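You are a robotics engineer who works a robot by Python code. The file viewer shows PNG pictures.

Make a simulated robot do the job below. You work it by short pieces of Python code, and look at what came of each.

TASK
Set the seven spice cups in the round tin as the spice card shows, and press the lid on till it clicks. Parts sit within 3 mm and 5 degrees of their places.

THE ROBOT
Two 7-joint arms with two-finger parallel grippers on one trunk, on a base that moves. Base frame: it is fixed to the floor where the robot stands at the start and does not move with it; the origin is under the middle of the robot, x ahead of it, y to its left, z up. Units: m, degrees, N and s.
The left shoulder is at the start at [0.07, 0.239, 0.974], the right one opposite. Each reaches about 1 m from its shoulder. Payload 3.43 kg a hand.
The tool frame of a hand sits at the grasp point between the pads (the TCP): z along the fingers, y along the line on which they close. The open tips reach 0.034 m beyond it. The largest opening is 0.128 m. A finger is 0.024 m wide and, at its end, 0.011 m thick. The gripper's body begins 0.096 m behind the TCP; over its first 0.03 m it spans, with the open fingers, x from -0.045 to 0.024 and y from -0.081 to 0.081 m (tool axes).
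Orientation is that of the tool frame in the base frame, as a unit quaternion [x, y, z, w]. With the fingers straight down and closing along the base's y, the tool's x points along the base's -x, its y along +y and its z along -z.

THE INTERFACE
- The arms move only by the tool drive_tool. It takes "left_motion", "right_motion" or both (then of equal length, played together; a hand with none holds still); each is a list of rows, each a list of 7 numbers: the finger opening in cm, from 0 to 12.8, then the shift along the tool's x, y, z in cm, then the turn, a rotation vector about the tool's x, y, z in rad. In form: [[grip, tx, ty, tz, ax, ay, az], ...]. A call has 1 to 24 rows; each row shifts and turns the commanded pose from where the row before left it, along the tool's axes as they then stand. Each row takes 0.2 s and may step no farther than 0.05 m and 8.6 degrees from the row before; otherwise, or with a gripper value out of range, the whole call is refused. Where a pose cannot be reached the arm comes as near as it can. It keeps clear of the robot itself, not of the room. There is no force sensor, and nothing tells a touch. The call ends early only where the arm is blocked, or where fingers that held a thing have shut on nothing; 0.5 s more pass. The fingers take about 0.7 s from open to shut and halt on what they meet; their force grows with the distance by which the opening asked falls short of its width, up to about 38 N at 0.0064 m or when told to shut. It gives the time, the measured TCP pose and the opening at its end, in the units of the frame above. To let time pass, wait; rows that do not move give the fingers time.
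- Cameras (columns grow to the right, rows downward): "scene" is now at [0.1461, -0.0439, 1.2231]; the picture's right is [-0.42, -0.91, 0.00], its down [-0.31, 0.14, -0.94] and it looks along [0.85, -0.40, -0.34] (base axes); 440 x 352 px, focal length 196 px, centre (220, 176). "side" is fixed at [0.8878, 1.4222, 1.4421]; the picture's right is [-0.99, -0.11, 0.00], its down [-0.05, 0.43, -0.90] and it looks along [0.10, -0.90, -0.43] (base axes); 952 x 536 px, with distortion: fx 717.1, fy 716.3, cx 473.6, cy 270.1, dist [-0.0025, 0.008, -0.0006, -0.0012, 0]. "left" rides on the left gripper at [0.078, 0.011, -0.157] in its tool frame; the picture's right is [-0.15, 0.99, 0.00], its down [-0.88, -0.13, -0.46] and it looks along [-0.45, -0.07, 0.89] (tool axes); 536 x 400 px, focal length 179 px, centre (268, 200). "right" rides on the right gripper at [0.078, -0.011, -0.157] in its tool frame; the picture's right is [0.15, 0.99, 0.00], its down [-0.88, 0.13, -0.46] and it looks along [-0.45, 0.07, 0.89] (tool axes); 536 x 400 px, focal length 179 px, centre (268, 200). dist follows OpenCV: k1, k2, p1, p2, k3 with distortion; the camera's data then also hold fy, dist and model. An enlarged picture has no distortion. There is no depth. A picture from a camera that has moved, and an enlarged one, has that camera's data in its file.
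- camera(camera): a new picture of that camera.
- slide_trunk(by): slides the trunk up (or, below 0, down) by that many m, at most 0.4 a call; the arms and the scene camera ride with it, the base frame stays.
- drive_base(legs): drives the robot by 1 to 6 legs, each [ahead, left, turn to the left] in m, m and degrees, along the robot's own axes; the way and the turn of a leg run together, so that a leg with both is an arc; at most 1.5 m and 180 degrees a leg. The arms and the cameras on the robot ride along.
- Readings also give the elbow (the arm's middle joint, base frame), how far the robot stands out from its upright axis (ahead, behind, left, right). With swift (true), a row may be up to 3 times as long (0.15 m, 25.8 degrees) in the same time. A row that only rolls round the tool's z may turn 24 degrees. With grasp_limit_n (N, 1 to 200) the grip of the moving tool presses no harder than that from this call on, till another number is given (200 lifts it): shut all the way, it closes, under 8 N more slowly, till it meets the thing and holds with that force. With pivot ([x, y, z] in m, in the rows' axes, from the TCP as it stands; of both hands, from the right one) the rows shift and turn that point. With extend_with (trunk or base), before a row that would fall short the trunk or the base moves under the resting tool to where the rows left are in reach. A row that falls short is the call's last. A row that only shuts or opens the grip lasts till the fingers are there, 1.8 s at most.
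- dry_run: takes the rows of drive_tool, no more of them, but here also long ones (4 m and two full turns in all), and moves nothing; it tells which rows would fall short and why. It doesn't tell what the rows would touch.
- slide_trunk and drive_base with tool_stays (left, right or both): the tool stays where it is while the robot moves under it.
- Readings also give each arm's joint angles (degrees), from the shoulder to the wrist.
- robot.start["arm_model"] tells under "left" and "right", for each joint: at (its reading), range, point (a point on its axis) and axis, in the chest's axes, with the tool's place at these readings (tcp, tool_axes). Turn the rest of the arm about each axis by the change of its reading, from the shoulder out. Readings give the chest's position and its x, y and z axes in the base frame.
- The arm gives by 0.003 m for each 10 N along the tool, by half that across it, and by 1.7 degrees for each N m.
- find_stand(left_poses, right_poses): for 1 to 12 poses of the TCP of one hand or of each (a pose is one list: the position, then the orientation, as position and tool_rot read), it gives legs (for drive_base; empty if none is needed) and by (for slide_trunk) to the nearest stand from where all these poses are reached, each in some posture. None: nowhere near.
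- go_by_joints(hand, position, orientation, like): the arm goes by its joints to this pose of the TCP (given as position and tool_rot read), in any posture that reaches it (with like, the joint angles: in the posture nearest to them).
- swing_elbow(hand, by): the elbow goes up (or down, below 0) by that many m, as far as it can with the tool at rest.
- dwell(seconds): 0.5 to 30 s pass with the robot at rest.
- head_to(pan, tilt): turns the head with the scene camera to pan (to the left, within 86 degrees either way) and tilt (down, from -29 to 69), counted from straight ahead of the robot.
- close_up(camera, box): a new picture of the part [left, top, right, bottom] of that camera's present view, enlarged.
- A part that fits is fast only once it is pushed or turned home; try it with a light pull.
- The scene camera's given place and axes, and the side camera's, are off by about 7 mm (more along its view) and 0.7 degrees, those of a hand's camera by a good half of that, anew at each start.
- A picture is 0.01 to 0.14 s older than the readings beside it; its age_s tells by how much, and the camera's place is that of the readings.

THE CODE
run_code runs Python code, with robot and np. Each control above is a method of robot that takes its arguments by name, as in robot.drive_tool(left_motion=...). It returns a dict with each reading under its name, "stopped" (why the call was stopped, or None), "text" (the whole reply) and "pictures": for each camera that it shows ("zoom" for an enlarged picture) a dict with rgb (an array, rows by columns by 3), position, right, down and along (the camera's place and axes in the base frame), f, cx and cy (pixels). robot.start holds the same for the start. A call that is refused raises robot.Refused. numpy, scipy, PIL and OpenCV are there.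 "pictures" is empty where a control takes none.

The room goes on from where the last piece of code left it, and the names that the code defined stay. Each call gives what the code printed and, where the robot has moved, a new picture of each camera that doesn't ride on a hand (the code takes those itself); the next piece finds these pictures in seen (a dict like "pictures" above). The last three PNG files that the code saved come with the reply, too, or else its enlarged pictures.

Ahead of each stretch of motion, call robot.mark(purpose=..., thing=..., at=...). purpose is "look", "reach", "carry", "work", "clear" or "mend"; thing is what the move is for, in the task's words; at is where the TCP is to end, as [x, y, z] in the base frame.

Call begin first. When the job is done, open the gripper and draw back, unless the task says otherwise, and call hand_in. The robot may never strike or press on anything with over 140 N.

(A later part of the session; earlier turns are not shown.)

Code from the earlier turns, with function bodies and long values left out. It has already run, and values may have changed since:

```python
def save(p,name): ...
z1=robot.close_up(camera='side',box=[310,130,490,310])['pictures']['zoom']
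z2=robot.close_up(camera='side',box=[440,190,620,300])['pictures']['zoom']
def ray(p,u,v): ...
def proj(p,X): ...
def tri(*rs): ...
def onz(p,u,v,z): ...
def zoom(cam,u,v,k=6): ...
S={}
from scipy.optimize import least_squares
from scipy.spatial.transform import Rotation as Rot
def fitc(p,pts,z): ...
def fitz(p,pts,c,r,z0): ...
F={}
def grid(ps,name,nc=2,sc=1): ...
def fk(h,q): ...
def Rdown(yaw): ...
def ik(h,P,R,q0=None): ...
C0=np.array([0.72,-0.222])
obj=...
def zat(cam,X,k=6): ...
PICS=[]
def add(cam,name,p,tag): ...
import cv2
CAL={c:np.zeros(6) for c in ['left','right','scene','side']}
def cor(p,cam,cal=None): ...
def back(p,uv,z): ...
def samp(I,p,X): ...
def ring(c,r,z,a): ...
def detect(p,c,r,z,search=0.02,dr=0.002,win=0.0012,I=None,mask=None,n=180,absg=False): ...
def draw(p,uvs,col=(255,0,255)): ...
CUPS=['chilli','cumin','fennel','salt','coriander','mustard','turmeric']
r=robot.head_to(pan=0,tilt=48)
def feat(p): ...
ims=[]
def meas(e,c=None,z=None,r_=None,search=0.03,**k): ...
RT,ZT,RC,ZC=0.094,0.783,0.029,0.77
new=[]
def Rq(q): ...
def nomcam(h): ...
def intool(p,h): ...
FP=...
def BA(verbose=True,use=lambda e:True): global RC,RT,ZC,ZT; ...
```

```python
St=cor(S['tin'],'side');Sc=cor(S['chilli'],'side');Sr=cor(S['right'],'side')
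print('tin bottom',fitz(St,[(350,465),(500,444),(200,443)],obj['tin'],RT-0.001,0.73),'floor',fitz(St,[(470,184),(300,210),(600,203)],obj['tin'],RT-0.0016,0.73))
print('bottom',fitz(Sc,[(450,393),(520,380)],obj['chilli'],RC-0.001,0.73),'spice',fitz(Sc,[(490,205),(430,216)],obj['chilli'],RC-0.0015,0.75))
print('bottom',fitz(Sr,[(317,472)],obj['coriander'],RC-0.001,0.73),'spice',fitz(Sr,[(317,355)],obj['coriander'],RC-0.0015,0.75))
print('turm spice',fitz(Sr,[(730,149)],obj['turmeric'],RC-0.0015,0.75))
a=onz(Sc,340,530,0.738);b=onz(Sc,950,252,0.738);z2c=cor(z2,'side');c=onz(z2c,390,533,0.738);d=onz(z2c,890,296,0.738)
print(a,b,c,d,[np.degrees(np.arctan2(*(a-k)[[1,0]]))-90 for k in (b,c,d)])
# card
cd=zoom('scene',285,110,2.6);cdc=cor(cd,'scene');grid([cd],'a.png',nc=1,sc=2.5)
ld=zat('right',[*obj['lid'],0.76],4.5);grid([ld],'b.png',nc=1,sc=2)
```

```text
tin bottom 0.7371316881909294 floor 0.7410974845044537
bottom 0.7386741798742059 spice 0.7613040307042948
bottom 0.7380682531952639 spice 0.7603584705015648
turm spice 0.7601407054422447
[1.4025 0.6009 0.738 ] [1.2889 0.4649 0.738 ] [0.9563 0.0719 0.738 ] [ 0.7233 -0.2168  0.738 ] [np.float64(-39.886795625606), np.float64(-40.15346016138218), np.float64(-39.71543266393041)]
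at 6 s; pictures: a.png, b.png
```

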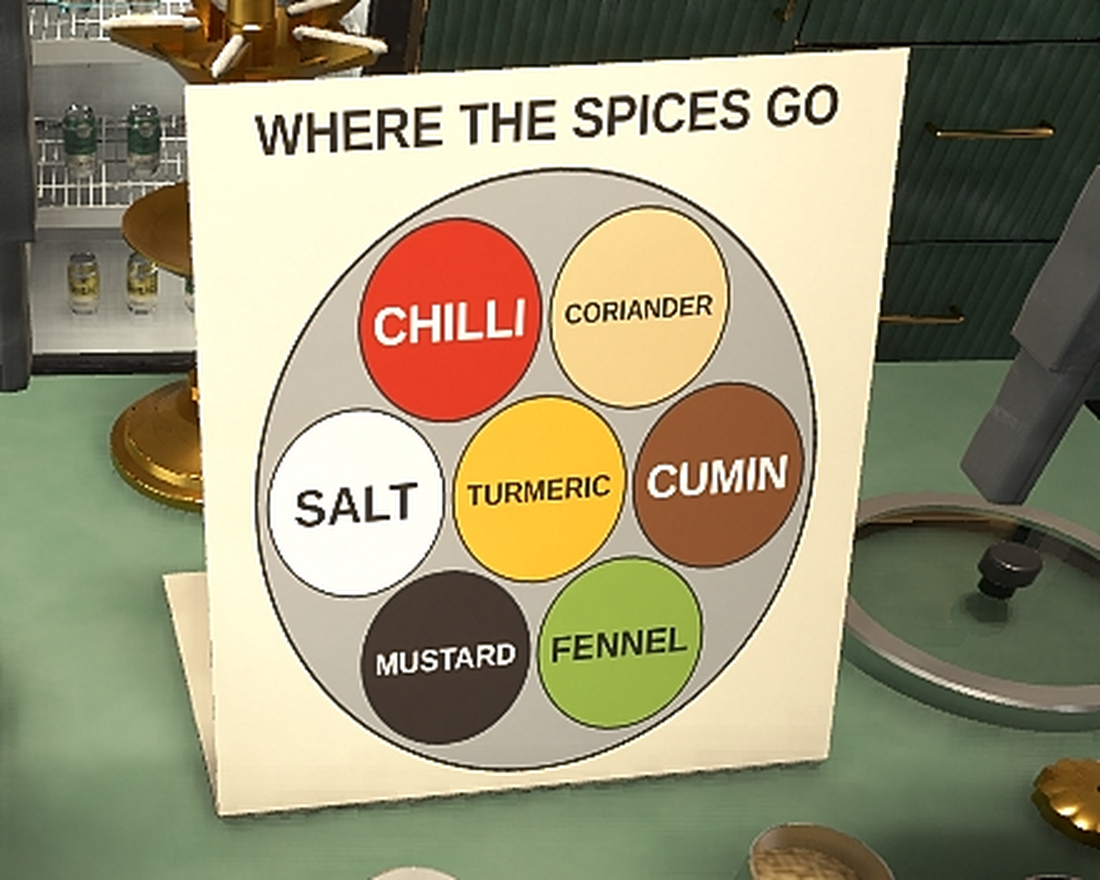

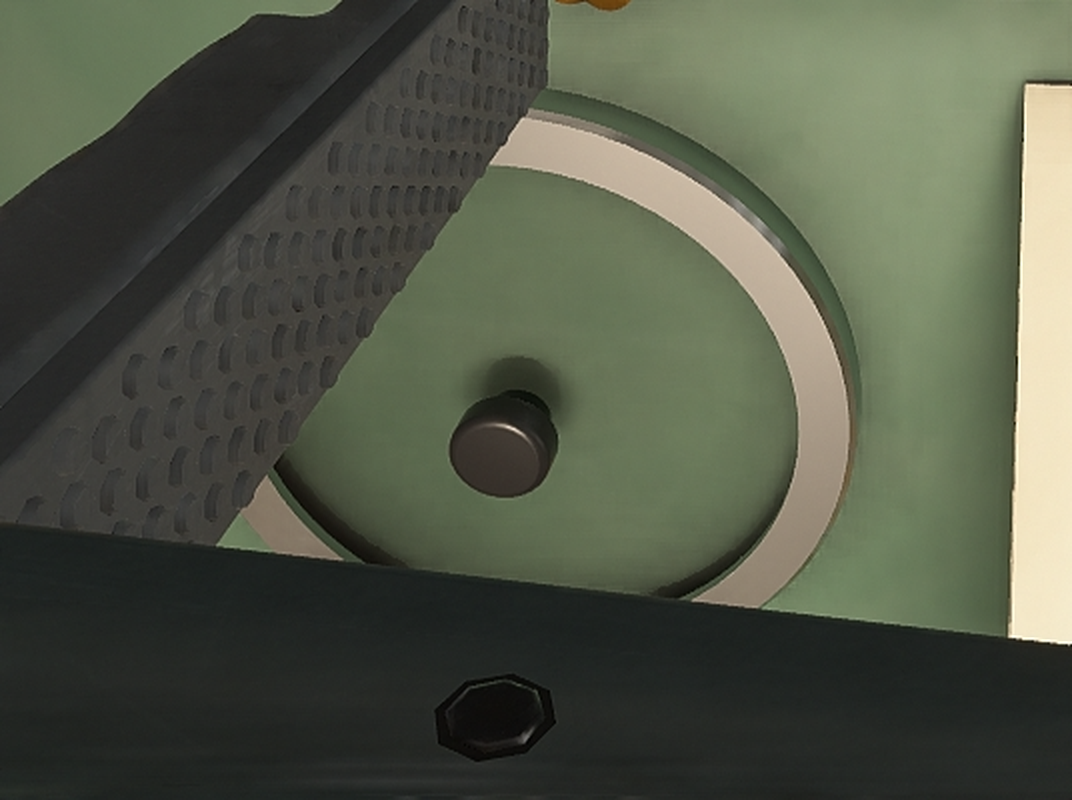

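```python
from scipy.interpolate import BSpline
HD=-39.8;U=np.array([np.cos(np.radians(HD)),np.sin(np.radians(HD))]);V=np.array([-U[1],U[0]])
def T(u,v,z): return np.r_[C0+u*U+v*V,z]
def uvz(P): P=np.asarray(P);return np.r_[(P[:2]-C0)@U,(P[:2]-C0)@V,P[2:]]
z1c=cor(z1,'side')
CARD={k:tri(ray(z1c,*a),ray(cdc,b[0]/2.5,b[1]/2.5)) for k,a,b in [('BR',(696,380),(828,758)),('BL',(421,510),(219,815)),('TL',(254,111),(185,86)),('TR',(555,28),(909,47))]}
for k,(X,e) in CARD.items(): print(k,uvz(X),e)
print('card heading',np.degrees(np.arctan2(*(CARD['BL'][0]-CARD['BR'][0])[[1,0]]))-90)
RD=Rdown(-40.3)
st=r
def path(pts,vmax=0.04,n=None,nmin=3):
    pts=np.array(pts,float);k=min(2,len(pts)-1)
    kn=np.r_[[0]*k,np.linspace(0,1,len(pts)-k+1),[1]*k]
    Q=BSpline(kn,pts,k)(np.linspace(0,1,600));s=np.r_[0,np.cumsum(np.linalg.norm(np.diff(Q,axis=0),axis=1))]
    if n is None: n=int(min(24,max(nmin,np.ceil(s[-1]/vmax*1.35))))
    t=(np.arange(n)+0.5)/n;w=np.sin(np.pi/2*np.minimum(1,np.minimum(t,1-t)/0.3));f=np.cumsum(w)/w.sum()
    return np.stack([np.interp(f*s[-1],s,Q[:,i]) for i in range(3)],1)
def rows(h,P,grip,Rg=None):
    p=np.array(st[h+'_position']);R=Rq(st[h+'_tool_rot']);n=len(P)
    rv=np.zeros(3) if Rg is None else Rot.from_matrix(R.T@Rg).as_rotvec()
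    if np.linalg.norm(rv)<np.radians(0.3): rv=rv*0
    g=np.broadcast_to(grip,(n,));out=[]
    for i in range(n):
        out.append([float(x) for x in [g[i],*(R.T@(P[i]-p)*100),*(rv/n)]]);p=P[i];R=R@Rot.from_rotvec(rv/n).as_matrix()
    return out
def pos(h): return np.array(st[h+'_position'])
def drive(**k):
    global st
    st=robot.drive_tool(**k)
    known={'stopped','time_s','text','pictures','trunk travel left (down, up)','robot x, y, heading','stands out','chest position','chest axes','head pan, tilt'}
    for h in ('left','right'):
        if h+'_motion' in k: print(h,st[h+'_position'],'rot err',np.round(np.degrees(Rot.from_matrix(RD.T@Rq(st[h+'_tool_rot'])).as_rotvec()),2),'w',st[h+'_gripper_width'],'q',st[h+'_joint angles'],'elbow',uvz(st[h+'_elbow']))
    print('t',st['time_s'],'stopped',st['stopped'],'chest',st['chest position'],{a:b for a,b in st.items() if a not in known and not a.startswith(('left_','right_'))})
    return st
GIN=1.3
tR=np.r_[obj['turmeric'],0.835];tL=np.r_[obj['chilli'],0.835]
PR=path([pos('right'),tR+[0,0,0.07],tR],n=12);PL=path([pos('left'),tL+[0,0,0.08],tL],n=12)
mR=rows('right',PR,GIN,RD);mL=rows('left',PL,GIN,RD)
print(robot.dry_run(left_motion=mL,right_motion=mR)['text'])
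```

```text
BR [0.2065 0.287  0.7377] [0.0002, 0.0002]
BL [0.1706 0.5894 0.7418] [0.0001, 0.0001]
TL [0.3193 0.6052 1.003 ] [0.0003, 0.0003]
TR [0.3469 0.309  1.0035] [0.0004, 0.0004]
card heading -33.02025173191368
every row is in reach
at 6 s; pictures: scene, side
```

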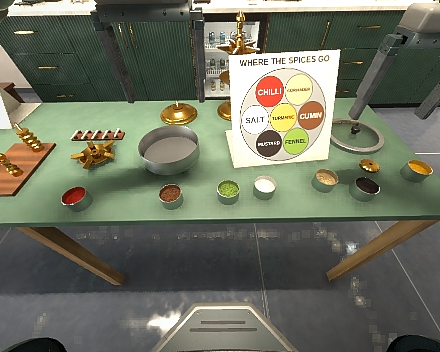

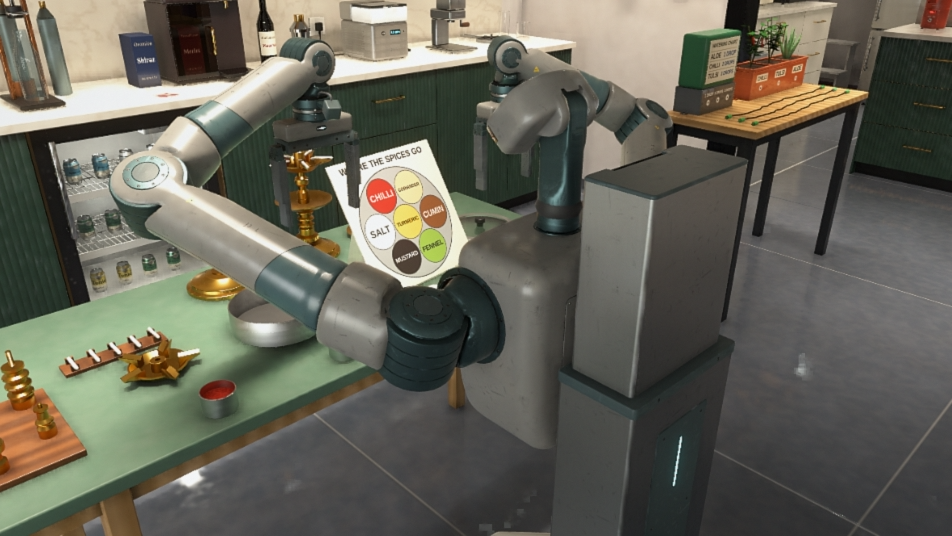

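```python
tL=np.r_[obj['chilli'],0.86];PL=path([pos('left'),tL+[0,0,0.07],tL],n=12);mL=rows('left',PL,GIN,RD)
robot.mark(purpose='reach',thing='turmeric cup',at=tR.tolist())
drive(left_motion=mL,right_motion=mR);print(tL,tR)
new=[]
for h,ns in (('right',['turmeric','mustard','coriander']),('left',['chilli','cumin'])):
    for n in ns:
        e=add(h,n,zat(h,[*obj[n],0.772],5 if n in('turmeric','chilli') else 4),'D');new.append(e)
        try: meas(e,search=0.008)
        except Exception as ex: print(ex)
grid([draw(e['p'],e.get('uv',[])) for e in new]+[robot.camera(camera='right')['pictures']['right']],'a.png',nc=3)
```

```text
left [1.4024, 0.5186, 0.8586] rot err [-0.28  0.23  0.05] w 0.0133 q [106.2, 72.2, -86.7, 128.4, 105.6, -101.6, 57.9] elbow [-0.1512  1.2672  1.0215]
right [0.8668, -0.2509, 0.8368] rot err [0.04 0.11 0.05] w 0.0127 q [110.0, 76.6, -98.7, 98.2, -83.9, 99.9, -158.1] elbow [-0.1927 -0.0175  1.0171]
t 9.9 stopped None chest [0.8344, 0.5053, 0.9748] {"left joints allow a turn about the tool's z of": [230.0, -110.0], "right joints allow a turn about the tool's z of": [330.0, -10.0]}
[1.403  0.5168 0.86  ] [ 0.8658 -0.2519  0.835 ]
right D turmeric [ 0.8559 -0.2433  0.0304] 22 0.22
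right D mustard [ 0.9334 -0.074   0.029 ] 172 0.21
right D coriander [ 1.0177 -0.0227  0.0291] 164 0.19
left D chilli [1.4038 0.5167 0.0289] 143 0.21
left D cumin [1.2488 0.3264 0.029 ] 164 0.24
at 10 s; pictures: scene, side, a.png
```

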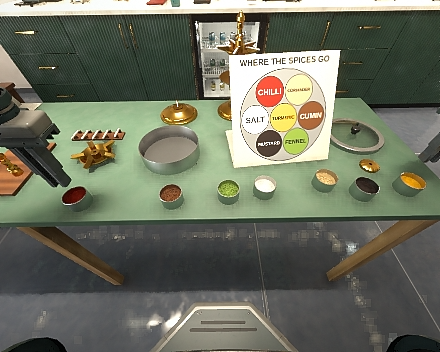

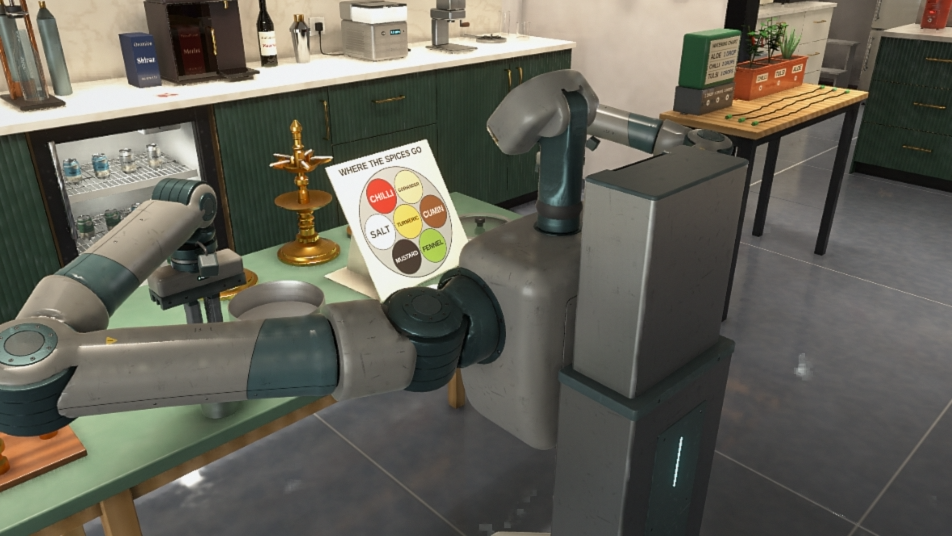

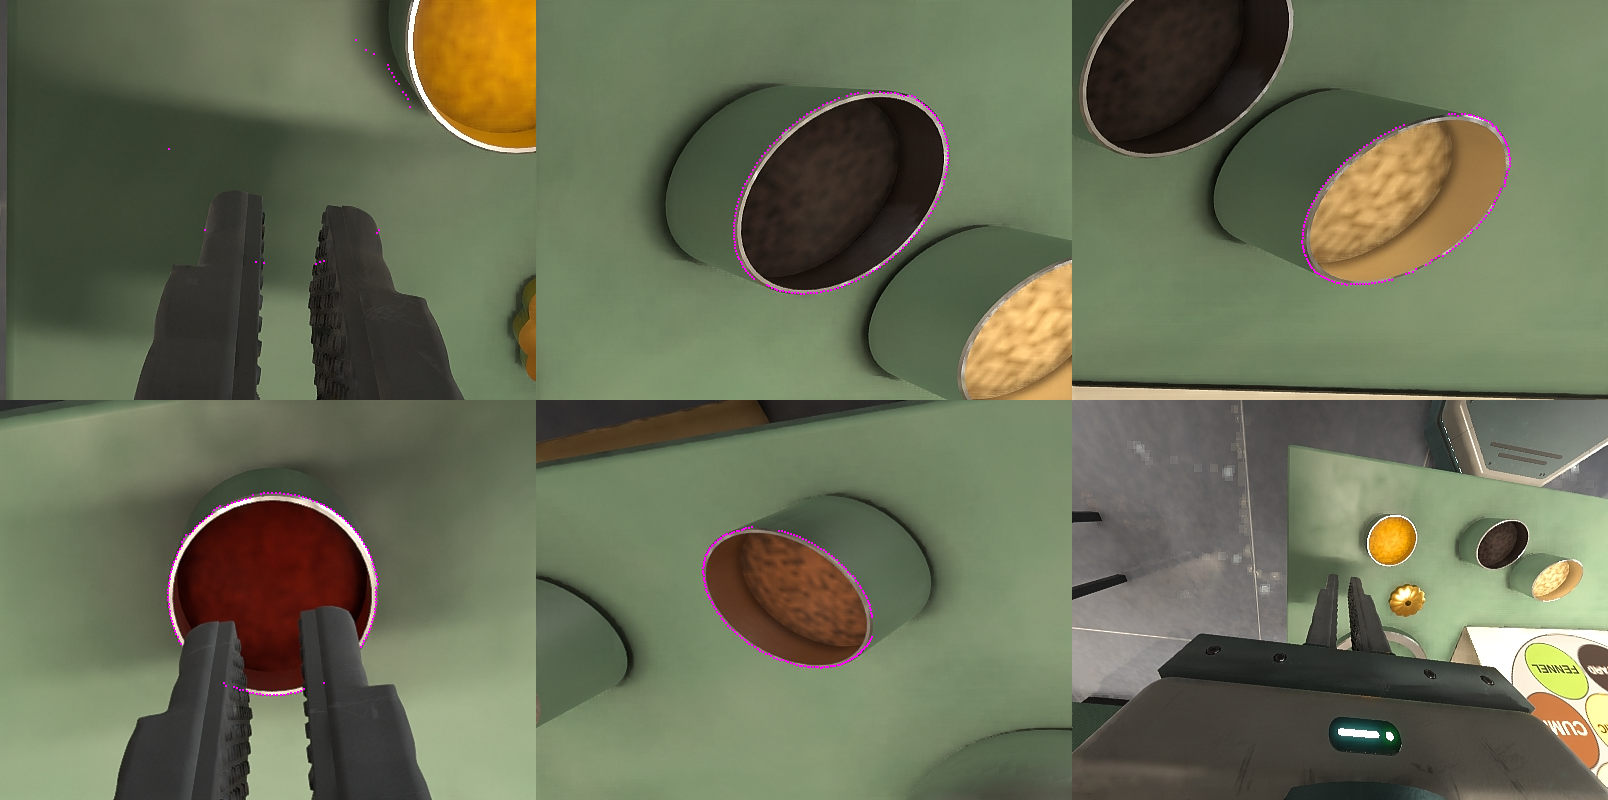

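```python
PICS[:]=[e for e in PICS if e is not new[0]]
for e in PICS:
    if e['name']=='turmeric': e['name']='turmeric0'
obj['turmeric0']=obj['turmeric'].copy()
p=cor(robot.camera(camera='right')['pictures']['right'],'right')
obj['turmeric']=back(p,(320,140),ZC)[0,:2]
new=[add('right','turmeric',zat('right',[*obj['turmeric'],0.772],5),'D')]
obj['turmeric']=meas(new[0],search=0.008)[:2]
print('moved',obj['turmeric']-obj['turmeric0'],uvz(obj['turmeric']))
for n in CUPS+['tin']:
    e=add('scene',n,zat('scene',[*obj[n],0.77],5 if n=='tin' else 6),'D');new.append(e);x=meas(e,search=0.008);print('    d',(x[:2]-obj[n])*1000)
grid([draw(e['p'],e.get('uv',[])) for e in new],'a.png',nc=3)
vw=BA(False)
```

```text
right D turmeric [ 0.861  -0.1813  0.0286] 144 0.08
moved [-0.0048  0.0705] [0.0823 0.1215]
scene D chilli [1.4028 0.5175 0.0288] 151 0.2
    d [-0.2564  0.7373]
scene D cumin [1.2485 0.3281 0.0288] 161 0.22
    d [-0.2871  0.5126]
scene D fennel [1.1625 0.2056 0.0285] 147 0.11
    d [0.0867 0.1923]
scene D salt [1.1094 0.1231 0.0285] 161 0.27
    d [-0.3669  0.9467]
scene D coriander [ 1.0172 -0.0218  0.0289] 179 0.19
    d [0.015  0.7075]
scene D mustard [ 0.9332 -0.073   0.0289] 165 0.24
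    d [-0.0048  0.8621]
scene D turmeric [ 0.8611 -0.1803  0.029 ] 176 0.23
    d [0.0968 1.0076]
scene D tin [1.4093 0.2337 0.0923] 136 0.26
    d [-0.0536  0.7013]
cost 28.49495501308008 RT,ZT,RC,ZC [0.092  0.7896 0.0288 0.7746] [0.0005 0.001  0.0001 0.0007]
left [-0.2702 -0.6781  4.7494] [-0.3329 -0.1402 -0.1188]
right [-3.1969  0.9848  4.5379] [ 0.3272 -0.1872 -0.0208]
scene [-2.7986 -1.1407 -4.1882] [-0.8032 -0.3184  0.5055]
side [ 3.2507 -0.6371 -5.9952] [ 0.3449 -0.0856 -0.2724]
chilli [1.4035 0.5169] [0.0008 0.0007]
coriander [ 1.0171 -0.0229] [0.0005 0.0005]
cumin [1.2489 0.3273] [0.0006 0.0005]
fennel [1.1625 0.205 ] [0.0005 0.0005]
mustard [ 0.9331 -0.0743] [0.0005 0.0006]
salt [1.1097 0.1218] [0.0005 0.0005]
tin [1.4096 0.2327] [0.0009 0.0006]
turmeric [ 0.8608 -0.1815] [0.0006 0.0006]
turmeric0 [ 0.8656 -0.2523] [0.0007 0.0008]
fingers [[0.1, -2.9], [1.7, 3.0], [-0.7, -1.4], [-0.1, 1.0], [-0.2, -0.7], [0.7, 5.5], [-0.4, -1.3], [-1.7, -1.1]]
at 10 s; pictures: a.png
```

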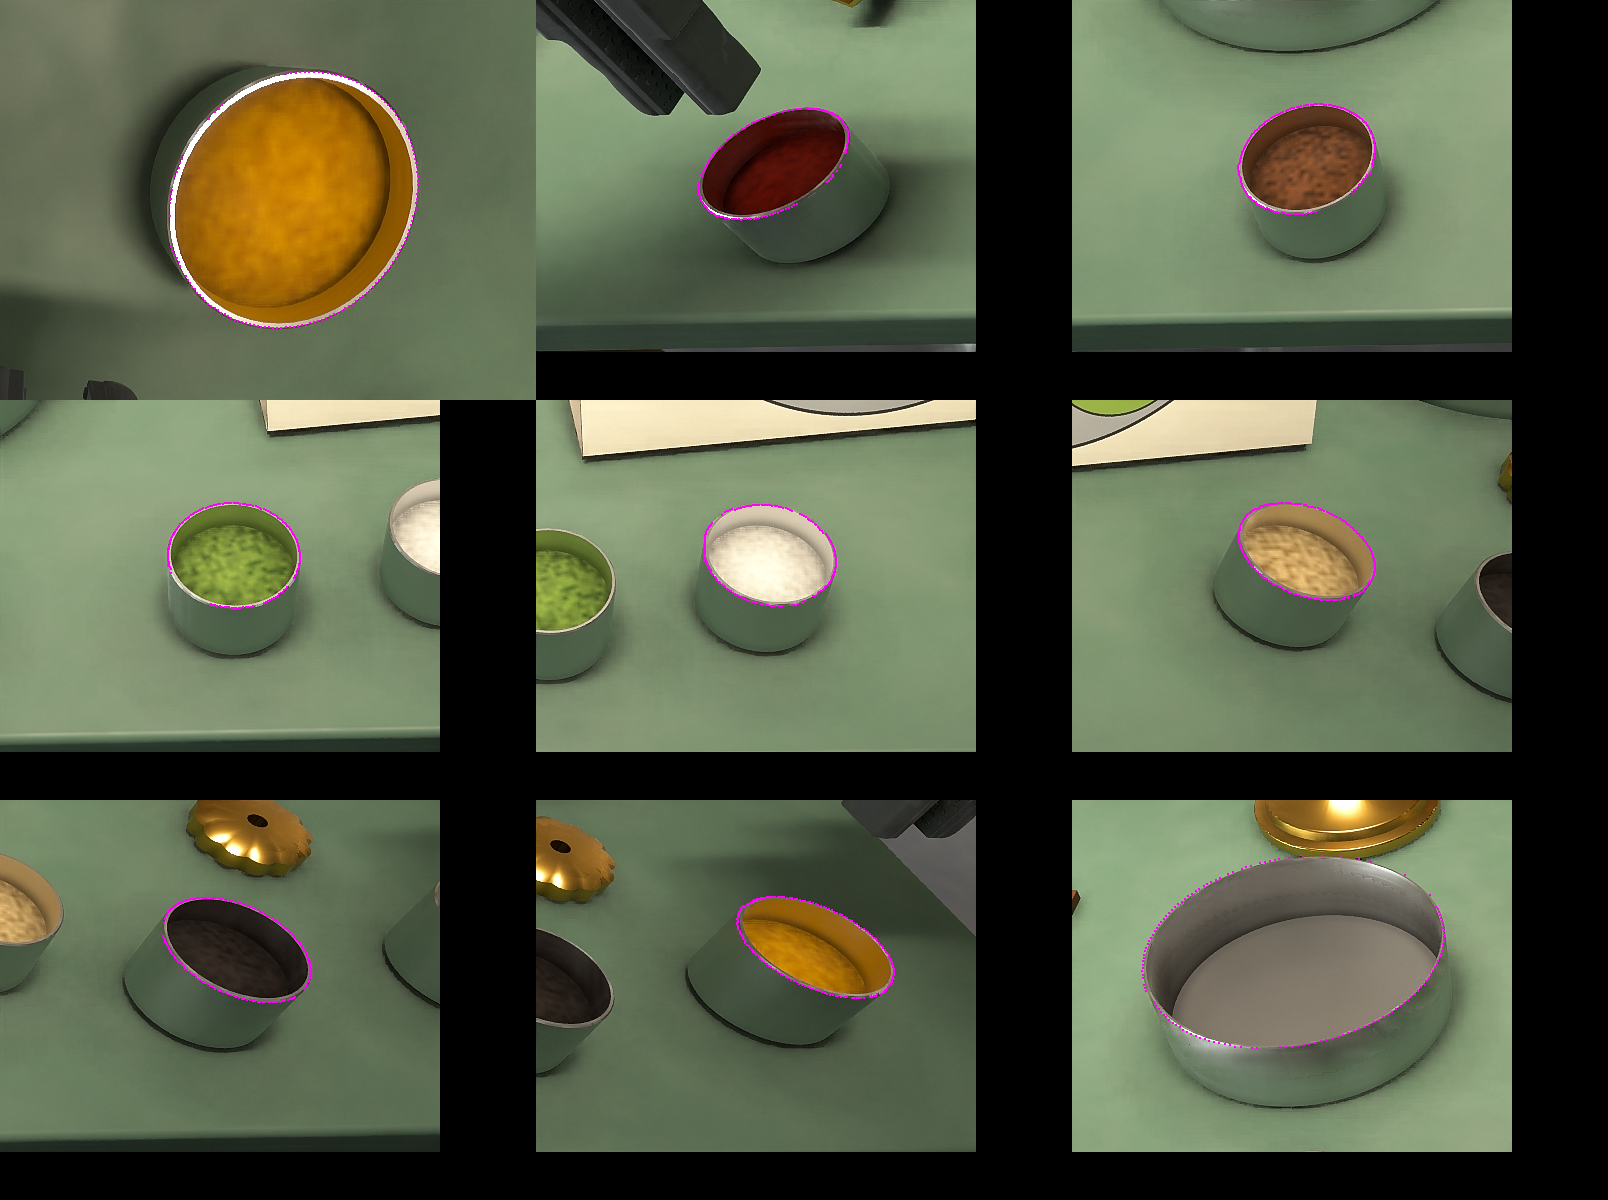

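```python
tR=np.r_[obj['turmeric'],0.821]
robot.mark(purpose='reach',thing='turmeric cup',at=[*map(float,obj['turmeric']),0.797])
drive(right_motion=rows('right',path([pos('right'),tR+[0,0,0.016],tR],n=5),GIN,RD));print(tR)
def fmask(p,h,w):
    # fingers' silhouette
    pc=cor(intool(p,h),h);m=np.zeros(p['rgb'].shape[:2],np.uint8)
    for s in (-1,1):
        for (z0,z1,t) in ((0.036,-0.008,0.0165),(-0.006,-0.09,0.023)):
            X=np.array([[x,s*(w/2+y),z] for x in(-0.0135,0.0135) for y in(-0.0015,t) for z in(z0,z1)])
            cv2.fillConvexPoly(m,cv2.convexHull(proj(pc,X).astype(np.int32)),1)
    return m>0
def cup_in_tool(h,z0,k=4.5,search=0.006,c=(0,0)):
    # rim centre in the tool frame; depth from the known radius
    u,v=proj(cor(dict(nomcam(h),f=178.7,cx=268,cy=200),h),[0,0,z0])[0]
    p=zoom(h,u,v,k);pc=cor(intool(p,h),h)
    x,uv,sdv=detect(pc,c,RC,z0,search=search,dr=0.0012,mask=fmask(p,h,st[h+'_gripper_width']))
    X=np.r_[x[:2],z0];Y=pc['position']+(X-pc['position'])*0.0287/x[2]
    print('in tool: at z0',X*1000,'r',round(x[2]*1000,2),'by radius',Y*1000,len(uv),round(sdv*1000,2))
    return X,p,uv
X,p,uv=cup_in_tool('right',pos('right')[2]-ZC)
grid([draw(p,uv)],'a.png',nc=1,sc=1.6)
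```

```text
right [0.86, -0.1808, 0.8217] rot err [ 0.11 -0.04  0.09] w 0.0127 q [108.8, 80.9, -97.4, 113.1, -83.0, 99.0, -147.4] elbow [-0.2201 -0.0264  1.0037]
t 11.3 stopped None chest [0.8343, 0.5055, 0.9748] {"right joints allow a turn about the tool's z of": [320.0, -20.0]}
[ 0.8608 -0.1815  0.821 ]
in tool: at z0 [-1.2105  0.8453 47.0776] r 29.01 by radius [-0.4062  0.6886 44.9535] 77 0.11
at 11 s; pictures: scene, side, a.png
```

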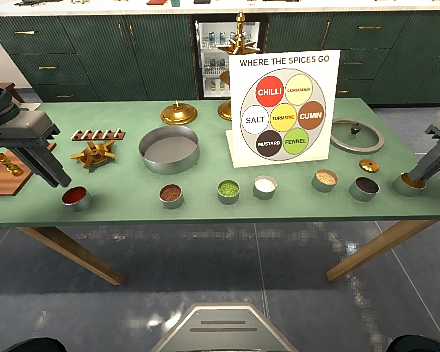

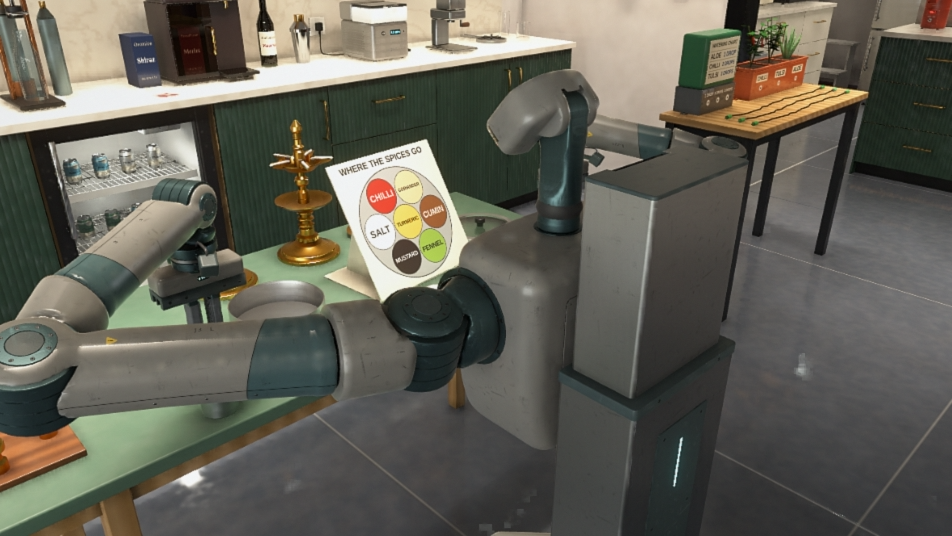

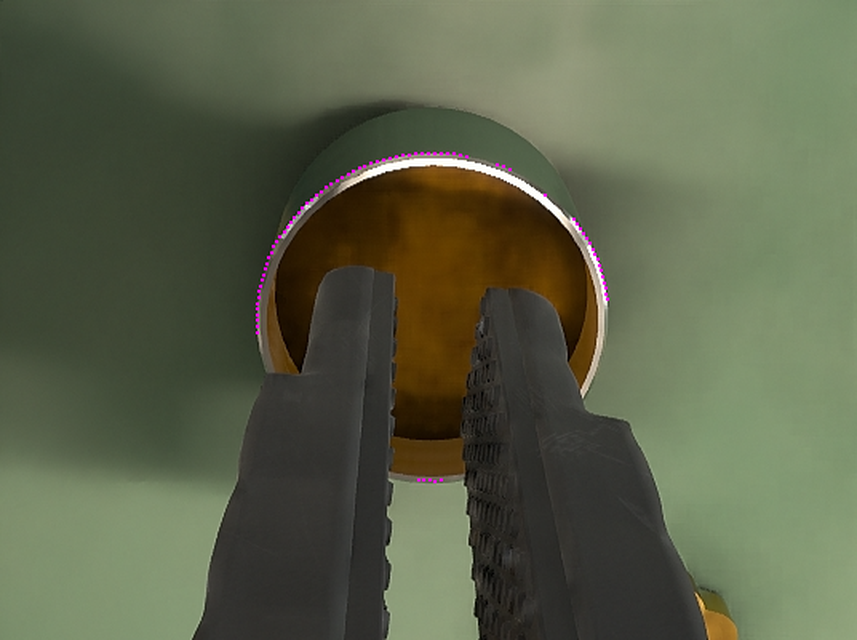

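```python
def rel(d,grip,n=3):
    P=path([np.zeros(3),np.array(d,float)],n=n);D=np.diff(np.vstack([np.zeros(3),P]),axis=0)*100
    return [[float(grip),*map(float,x),0.,0.,0.] for x in D]
def grp(g): return [[float(g),0,0,0,0,0,0]]
ZG=0.0225
drive(right_motion=rel([X[0],X[1],X[2]-ZG],GIN)+grp(2.8),grasp_limit_n=12)
X,p,uv=cup_in_tool('right',pos('right')[2]-ZC,k=4)
grid([draw(p,uv),zat('scene',[*obj['turmeric'],0.78])],'a.png',nc=2,sc=1.5)
```

```text
right [0.8609, -0.1807, 0.7999] rot err [0.04 0.11 0.09] w 0.0256 q [106.3, 81.1, -98.2, 113.3, -84.6, 96.3, -147.6] elbow [-0.2181 -0.0274  1.0004]
t 12.4 stopped None chest [0.8335, 0.5065, 0.9751] {"right joints allow a turn about the tool's z of": [320.0, -20.0]}
in tool: at z0 [ 0.7513  0.2682 25.2776] r 28.78 by radius [ 0.9505  0.2299 24.7963] 66 0.07
at 12 s; pictures: scene, side, a.png
```

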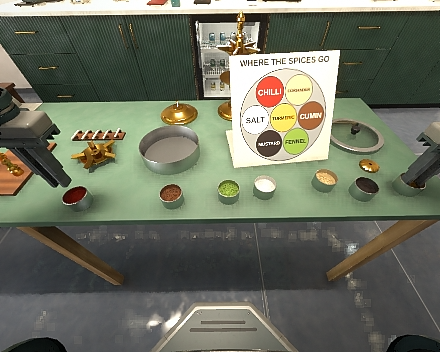

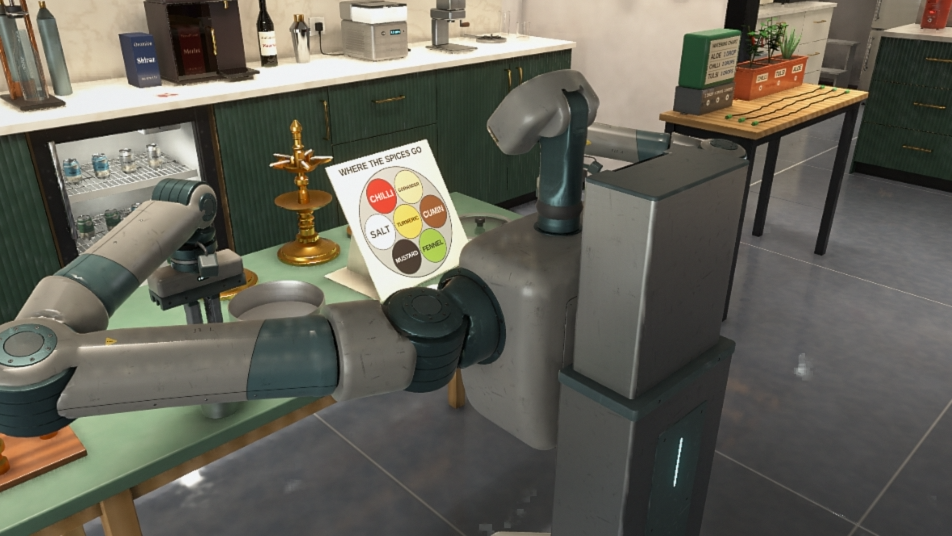

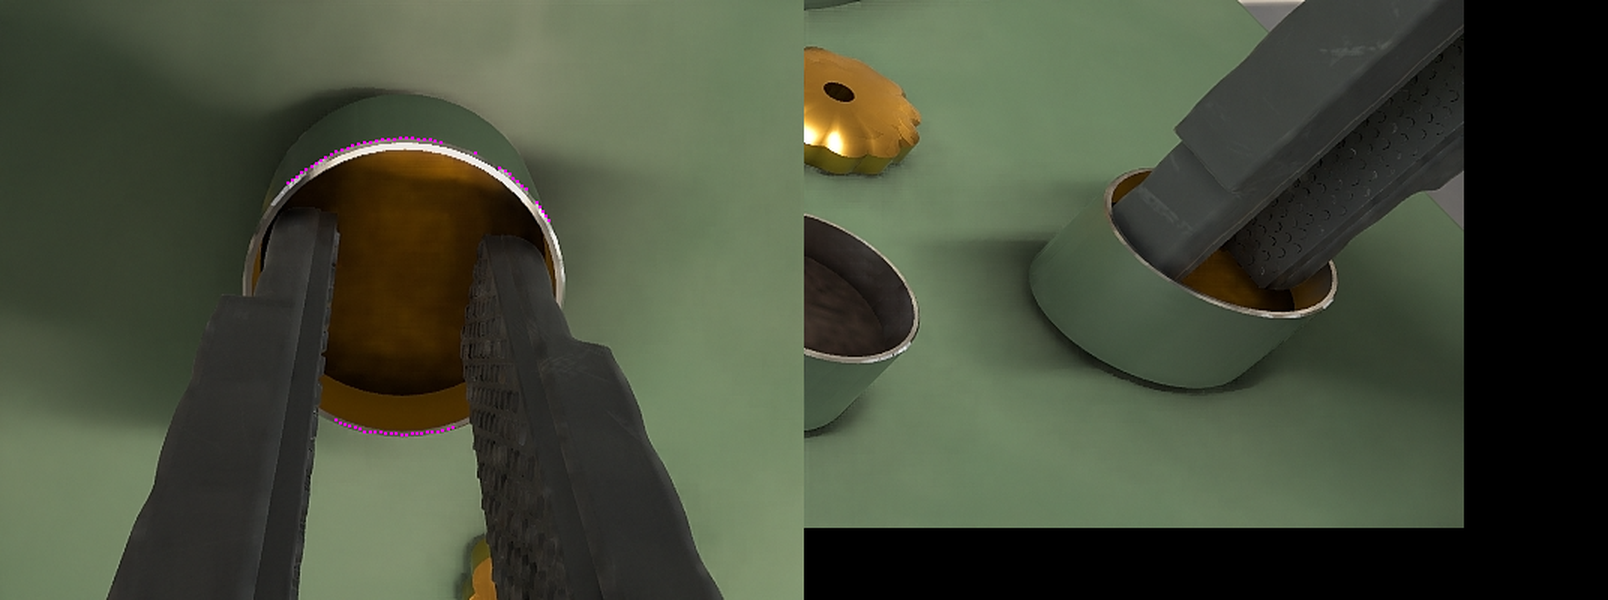

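```python
robot.mark(purpose='carry',thing='turmeric cup',at=[*map(float,obj['tin']),0.803])
drive(right_motion=rel([0,0,-0.02],2.8))
X,p,uv=cup_in_tool('right',0.0253,k=4,search=0.012)
grid([draw(p,uv),zat('scene',[*obj['turmeric'],0.78])],'a.png',nc=2,sc=1.5)
```

```text
right [0.8599, -0.1823, 0.8156] rot err [ 0.01  0.36 -0.06] w 0.0256 q [107.4, 80.9, -96.7, 112.9, -83.3, 98.6, -147.6] elbow [-0.2183 -0.0262  0.999 ]
t 13.5 stopped None chest [0.8348, 0.5063, 0.9732] {"right joints allow a turn about the tool's z of": [320.0, -20.0]}
in tool: at z0 [ 0.1586  0.2231 25.3   ] r 29.24 by radius [ 1.5255 -0.0368 22.0234] 56 0.15
at 13 s; pictures: scene, side, a.png
```

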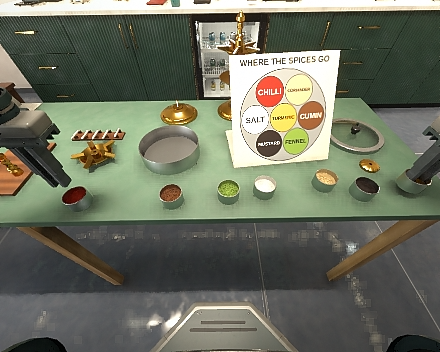

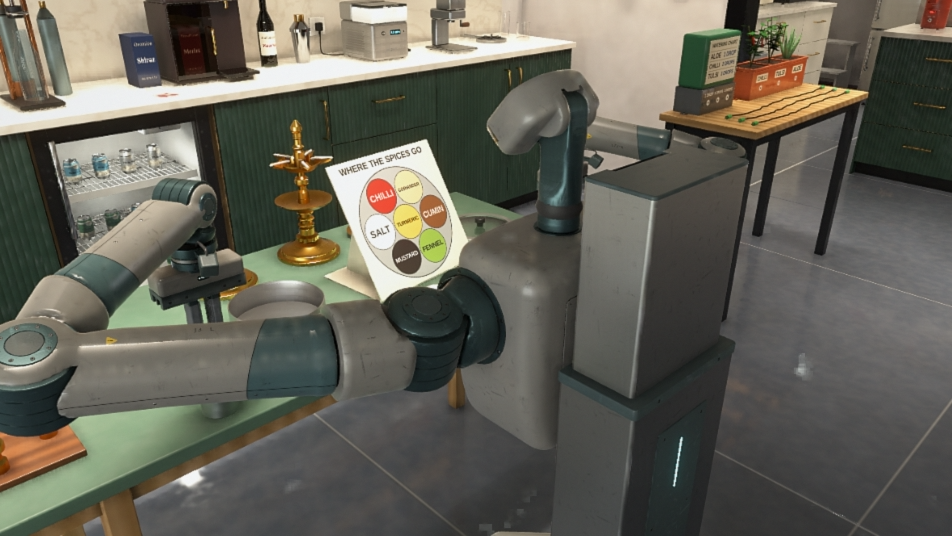

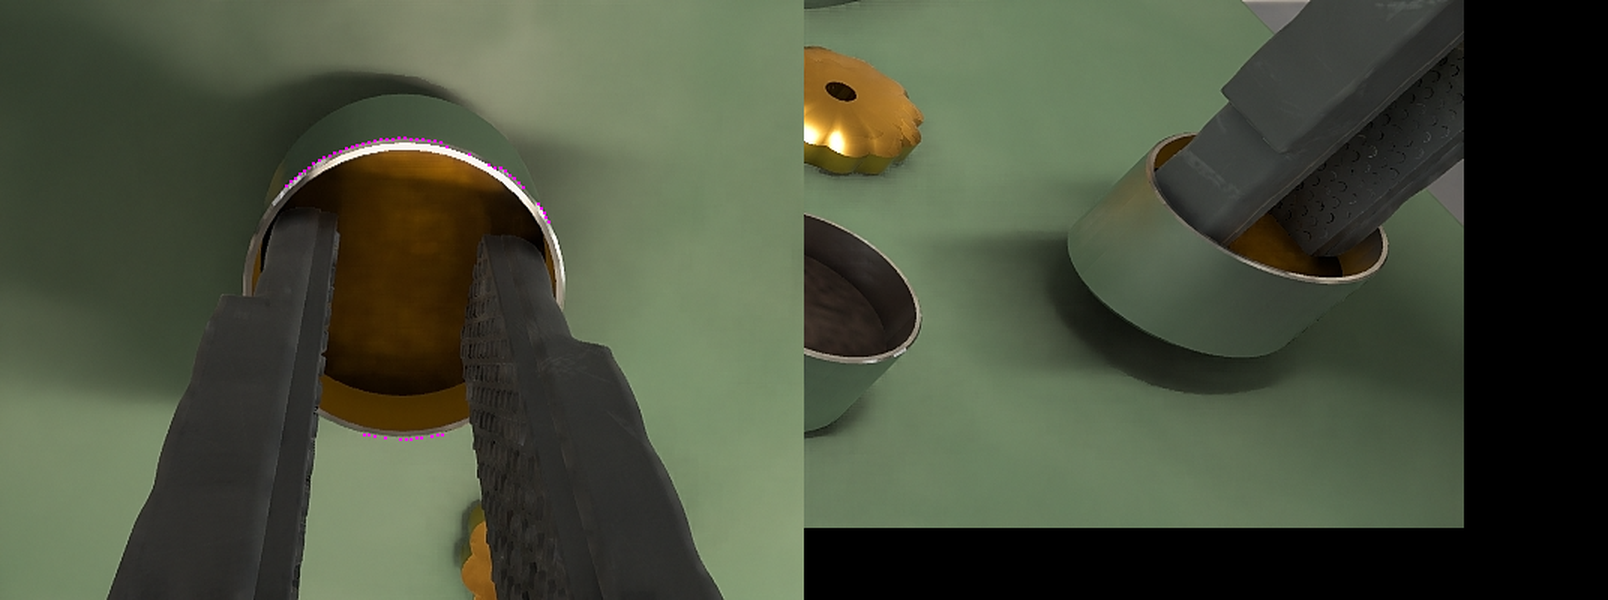

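```python
a_,b_=np.meshgrid(np.linspace(0,1,31),np.linspace(0,1,31));a_=a_.ravel()[:,None];b_=b_.ravel()[:,None]
CP=(CARD['BL'][0]*(1-a_)+CARD['BR'][0]*a_)*(1-b_)+(CARD['TL'][0]*(1-a_)+CARD['TR'][0]*a_)*b_
def clear_card(P,r=0.029,below=0.063):
    m=1;mb=1
    for p in P:
        s=(CP[:,2]>p[2]-below)&(CP[:,2]<p[2]+0.096)
        if s.any(): m=min(m,np.linalg.norm(CP[s,:2]-p[:2],axis=1).min()-r)
        s=CP[:,2]>p[2]+0.09
        if s.any(): mb=min(mb,np.linalg.norm(CP[s,:2]-p[:2],axis=1).min()-0.093)
    return round(m,3),round(mb,3)
p0=pos('right');tg=np.r_[obj['tin'],0.815];u0=uvz(p0)
P=path([p0,p0+[0,0,0.06],T(0.09,0.4,0.885),T(0.10,0.66,0.885),tg+[0,0,0.07],tg],n=24)
print(np.array([uvz(p) for p in P]),clear_card(P),np.linalg.norm(np.diff(P,axis=0),axis=1).max())
m=rows('right',P,2.8,RD);d=robot.dry_run(right_motion=m);print(d['text'])
if 'every row' in d['text'] and min(clear_card(P))>0.03:
    drive(right_motion=m);print(tg)
    X,p,uv=cup_in_tool('right',0.0253,k=4)
    tp=zat('right',[*obj['tin'],ZT],1.7)
    grid([draw(p,uv),tp,zat('scene',[*obj['tin'],0.77],5)],'a.png',nc=3,sc=1.2)
```

```text
[[0.0821 0.1203 0.8202]
 [0.0822 0.1236 0.8332]
 [0.0825 0.1366 0.8503]
 [0.0833 0.1617 0.8646]
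 [0.0842 0.1953 0.8739]
 [0.0853 0.2341 0.8789]
 [0.0865 0.2755 0.8808]
 [0.0877 0.3174 0.882 ]
 [0.089  0.3594 0.8831]
 [0.0904 0.4013 0.8839]
 [0.0918 0.4433 0.8845]
 [0.0933 0.4852 0.8849]
 [0.0949 0.5271 0.885 ]
 [0.0981 0.569  0.885 ]
 [0.1057 0.6102 0.885 ]
 [0.1186 0.6501 0.885 ]
 [0.1379 0.6873 0.885 ]
 [0.1636 0.7198 0.885 ]
 [0.1919 0.7466 0.8828]
 [0.216  0.7693 0.8722]
 [0.2315 0.7839 0.853 ]
 [0.2375 0.7895 0.8329]
 [0.2387 0.7907 0.8196]
 [0.2388 0.7908 0.815 ]] (np.float64(0.087), np.float64(0.089)) 0.04197033252122374
every row is in reach
right [1.4113, 0.2342, 0.8182] rot err [-0.08 -0.22  0.05] w 0.0257 q [103.5, -8.2, -98.2, 64.9, -74.0, 86.4, -108.2] elbow [0.0989 0.4832 1.0668]
t 19.5 stopped None chest [0.8373, 0.5068, 0.9723] {"right joints allow a turn about the tool's z of": [300.0, -60.0]}
[1.4096 0.2327 0.815 ]
in tool: at z0 [ 0.0712  0.3164 25.3   ] r 28.42 by radius [-0.6612  0.4563 27.0534] 61 0.1
at 20 s; pictures: scene, side, a.png
```

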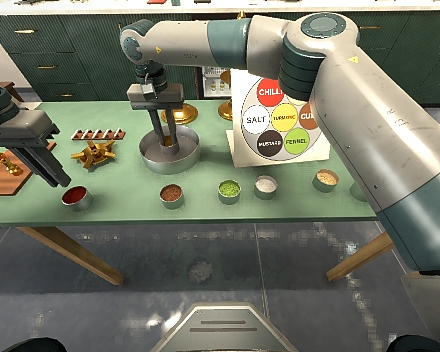

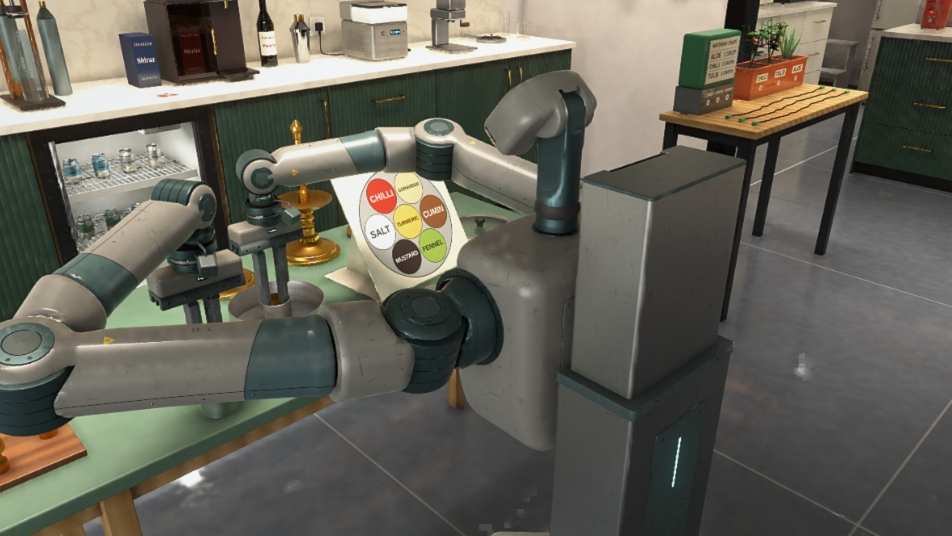

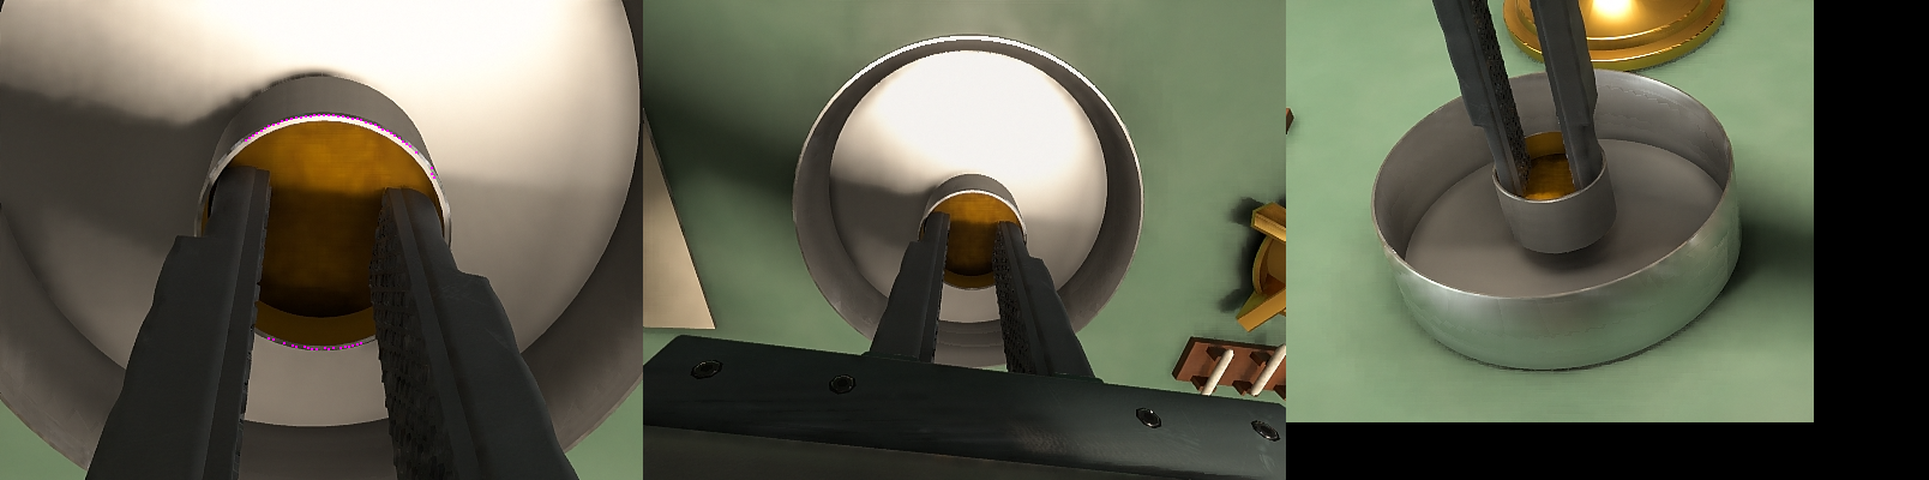

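```python
def mosaic(cam,X,k=4):
    W,H={'side':(952,536),'scene':(440,352),'left':(536,400),'right':(536,400)}[cam]
    p0=robot.camera(camera=cam)['pictures'][cam];uv=proj(cor(p0,cam),X)
    lo=np.maximum(np.floor(uv.min(0))-3,0);hi=np.minimum(np.ceil(uv.max(0))+3,[W,H if cam in('scene','side') else 290])
    w,h=W/k,H/k
    us=np.linspace(lo[0]+w/2,hi[0]-w/2,int(np.ceil((hi[0]-lo[0])/(w-3)))) if hi[0]-lo[0]>w else [(lo[0]+hi[0])/2]
    vs=np.linspace(lo[1]+h/2,hi[1]-h/2,int(np.ceil((hi[1]-lo[1])/(h-3)))) if hi[1]-lo[1]>h else [(lo[1]+hi[1])/2]
    q=dict(p0);q['f']=p0['f']*k;q['cx']=(p0['cx']-lo[0])*k;q['cy']=(p0['cy']-lo[1])*k
    sz=((hi-lo)*k).astype(int);acc=np.zeros((sz[1],sz[0],3),np.float32);wt=np.zeros((sz[1],sz[0]),np.float32)
    xx,yy=np.meshgrid(np.arange(W),np.arange(H));w0=(np.minimum(np.minimum(xx,W-1-xx),np.minimum(yy,H-1-yy))+0.01).astype(np.float32)
    for u in us:
        for v in vs:
            z=zoom(cam,u,v,k);s=q['f']/z['f']
            A=np.array([[s,0,q['cx']-0.5-s*(z['cx']-0.5)],[0,s,q['cy']-0.5-s*(z['cy']-0.5)]])
            ww=cv2.warpAffine(w0,A,tuple(sz));acc+=cv2.warpAffine(z['rgb'].astype(np.float32),A,tuple(sz),borderMode=cv2.BORDER_REPLICATE)*ww[...,None];wt+=ww
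    q['rgb']=np.clip(acc/np.maximum(wt,1e-6)[...,None],0,255).astype(np.uint8);return q
AA=np.linspace(0,2*np.pi,120,endpoint=False)
def hmask(p,h):
    m=fmask(p,h,st[h+'_gripper_width']).astype(np.uint8);pc=cor(intool(p,h),h)
    X=np.array([[x,y,z] for x in (0.0245,-0.02) for y in(-0.081,0.081) for z in(-0.0955,-0.13)])
    cv2.fillConvexPoly(m,cv2.convexHull(proj(pc,X).astype(np.int32)),1);return m>0
def topview(pc,z,circles=(),c=None,half=0.105,s=0.00022):
    c=obj['tin'] if c is None else c
    g=np.arange(-half,half,s);a,b=np.meshgrid(-g,-g)
    X=np.concatenate([c+b[...,None]*U+a[...,None]*V,np.full(a.shape+(1,),z)],-1)
    uv=(proj(pc,X.reshape(-1,3))-0.5).reshape(len(g),len(g),2).astype(np.float32)
    im=cv2.remap(np.ascontiguousarray(pc['rgb']),uv[...,0],uv[...,1],cv2.INTER_CUBIC)
    for cc,rr,zz,col in circles:
        Y=back(pc,proj(pc,ring(cc,rr,zz,AA)),z)[:,:2]-c
        im=draw(im,np.stack([(half-Y@V)/s+0.5,(half-Y@U)/s+0.5],1),col)
    return im
M=mosaic('right',ring(obj['tin'],0.1,ZT,AA));Mc=cor(M,'right')
x,uv,sdv=detect(Mc,obj['tin'],RT,ZT,search=0.006,dr=0.0015,mask=hmask(M,'right'),n=360);print(x,len(uv),sdv,'tcp',pos('right'))
print('cam pos from tcp',pos('right')+Rq(st['right_tool_rot'])@nomcam('right')['position'],M['position'])
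grid([draw(M,uv)],'a.png',nc=1,sc=1.3)
```

```text
[1.4075 0.2318 0.0914] 251 0.0001828821005233571 tcp [1.4113 0.2342 0.8182]
cam pos from tcp [1.344  0.2764 0.9747] [1.3428 0.2747 0.9737]
at 20 s; pictures: a.png
```

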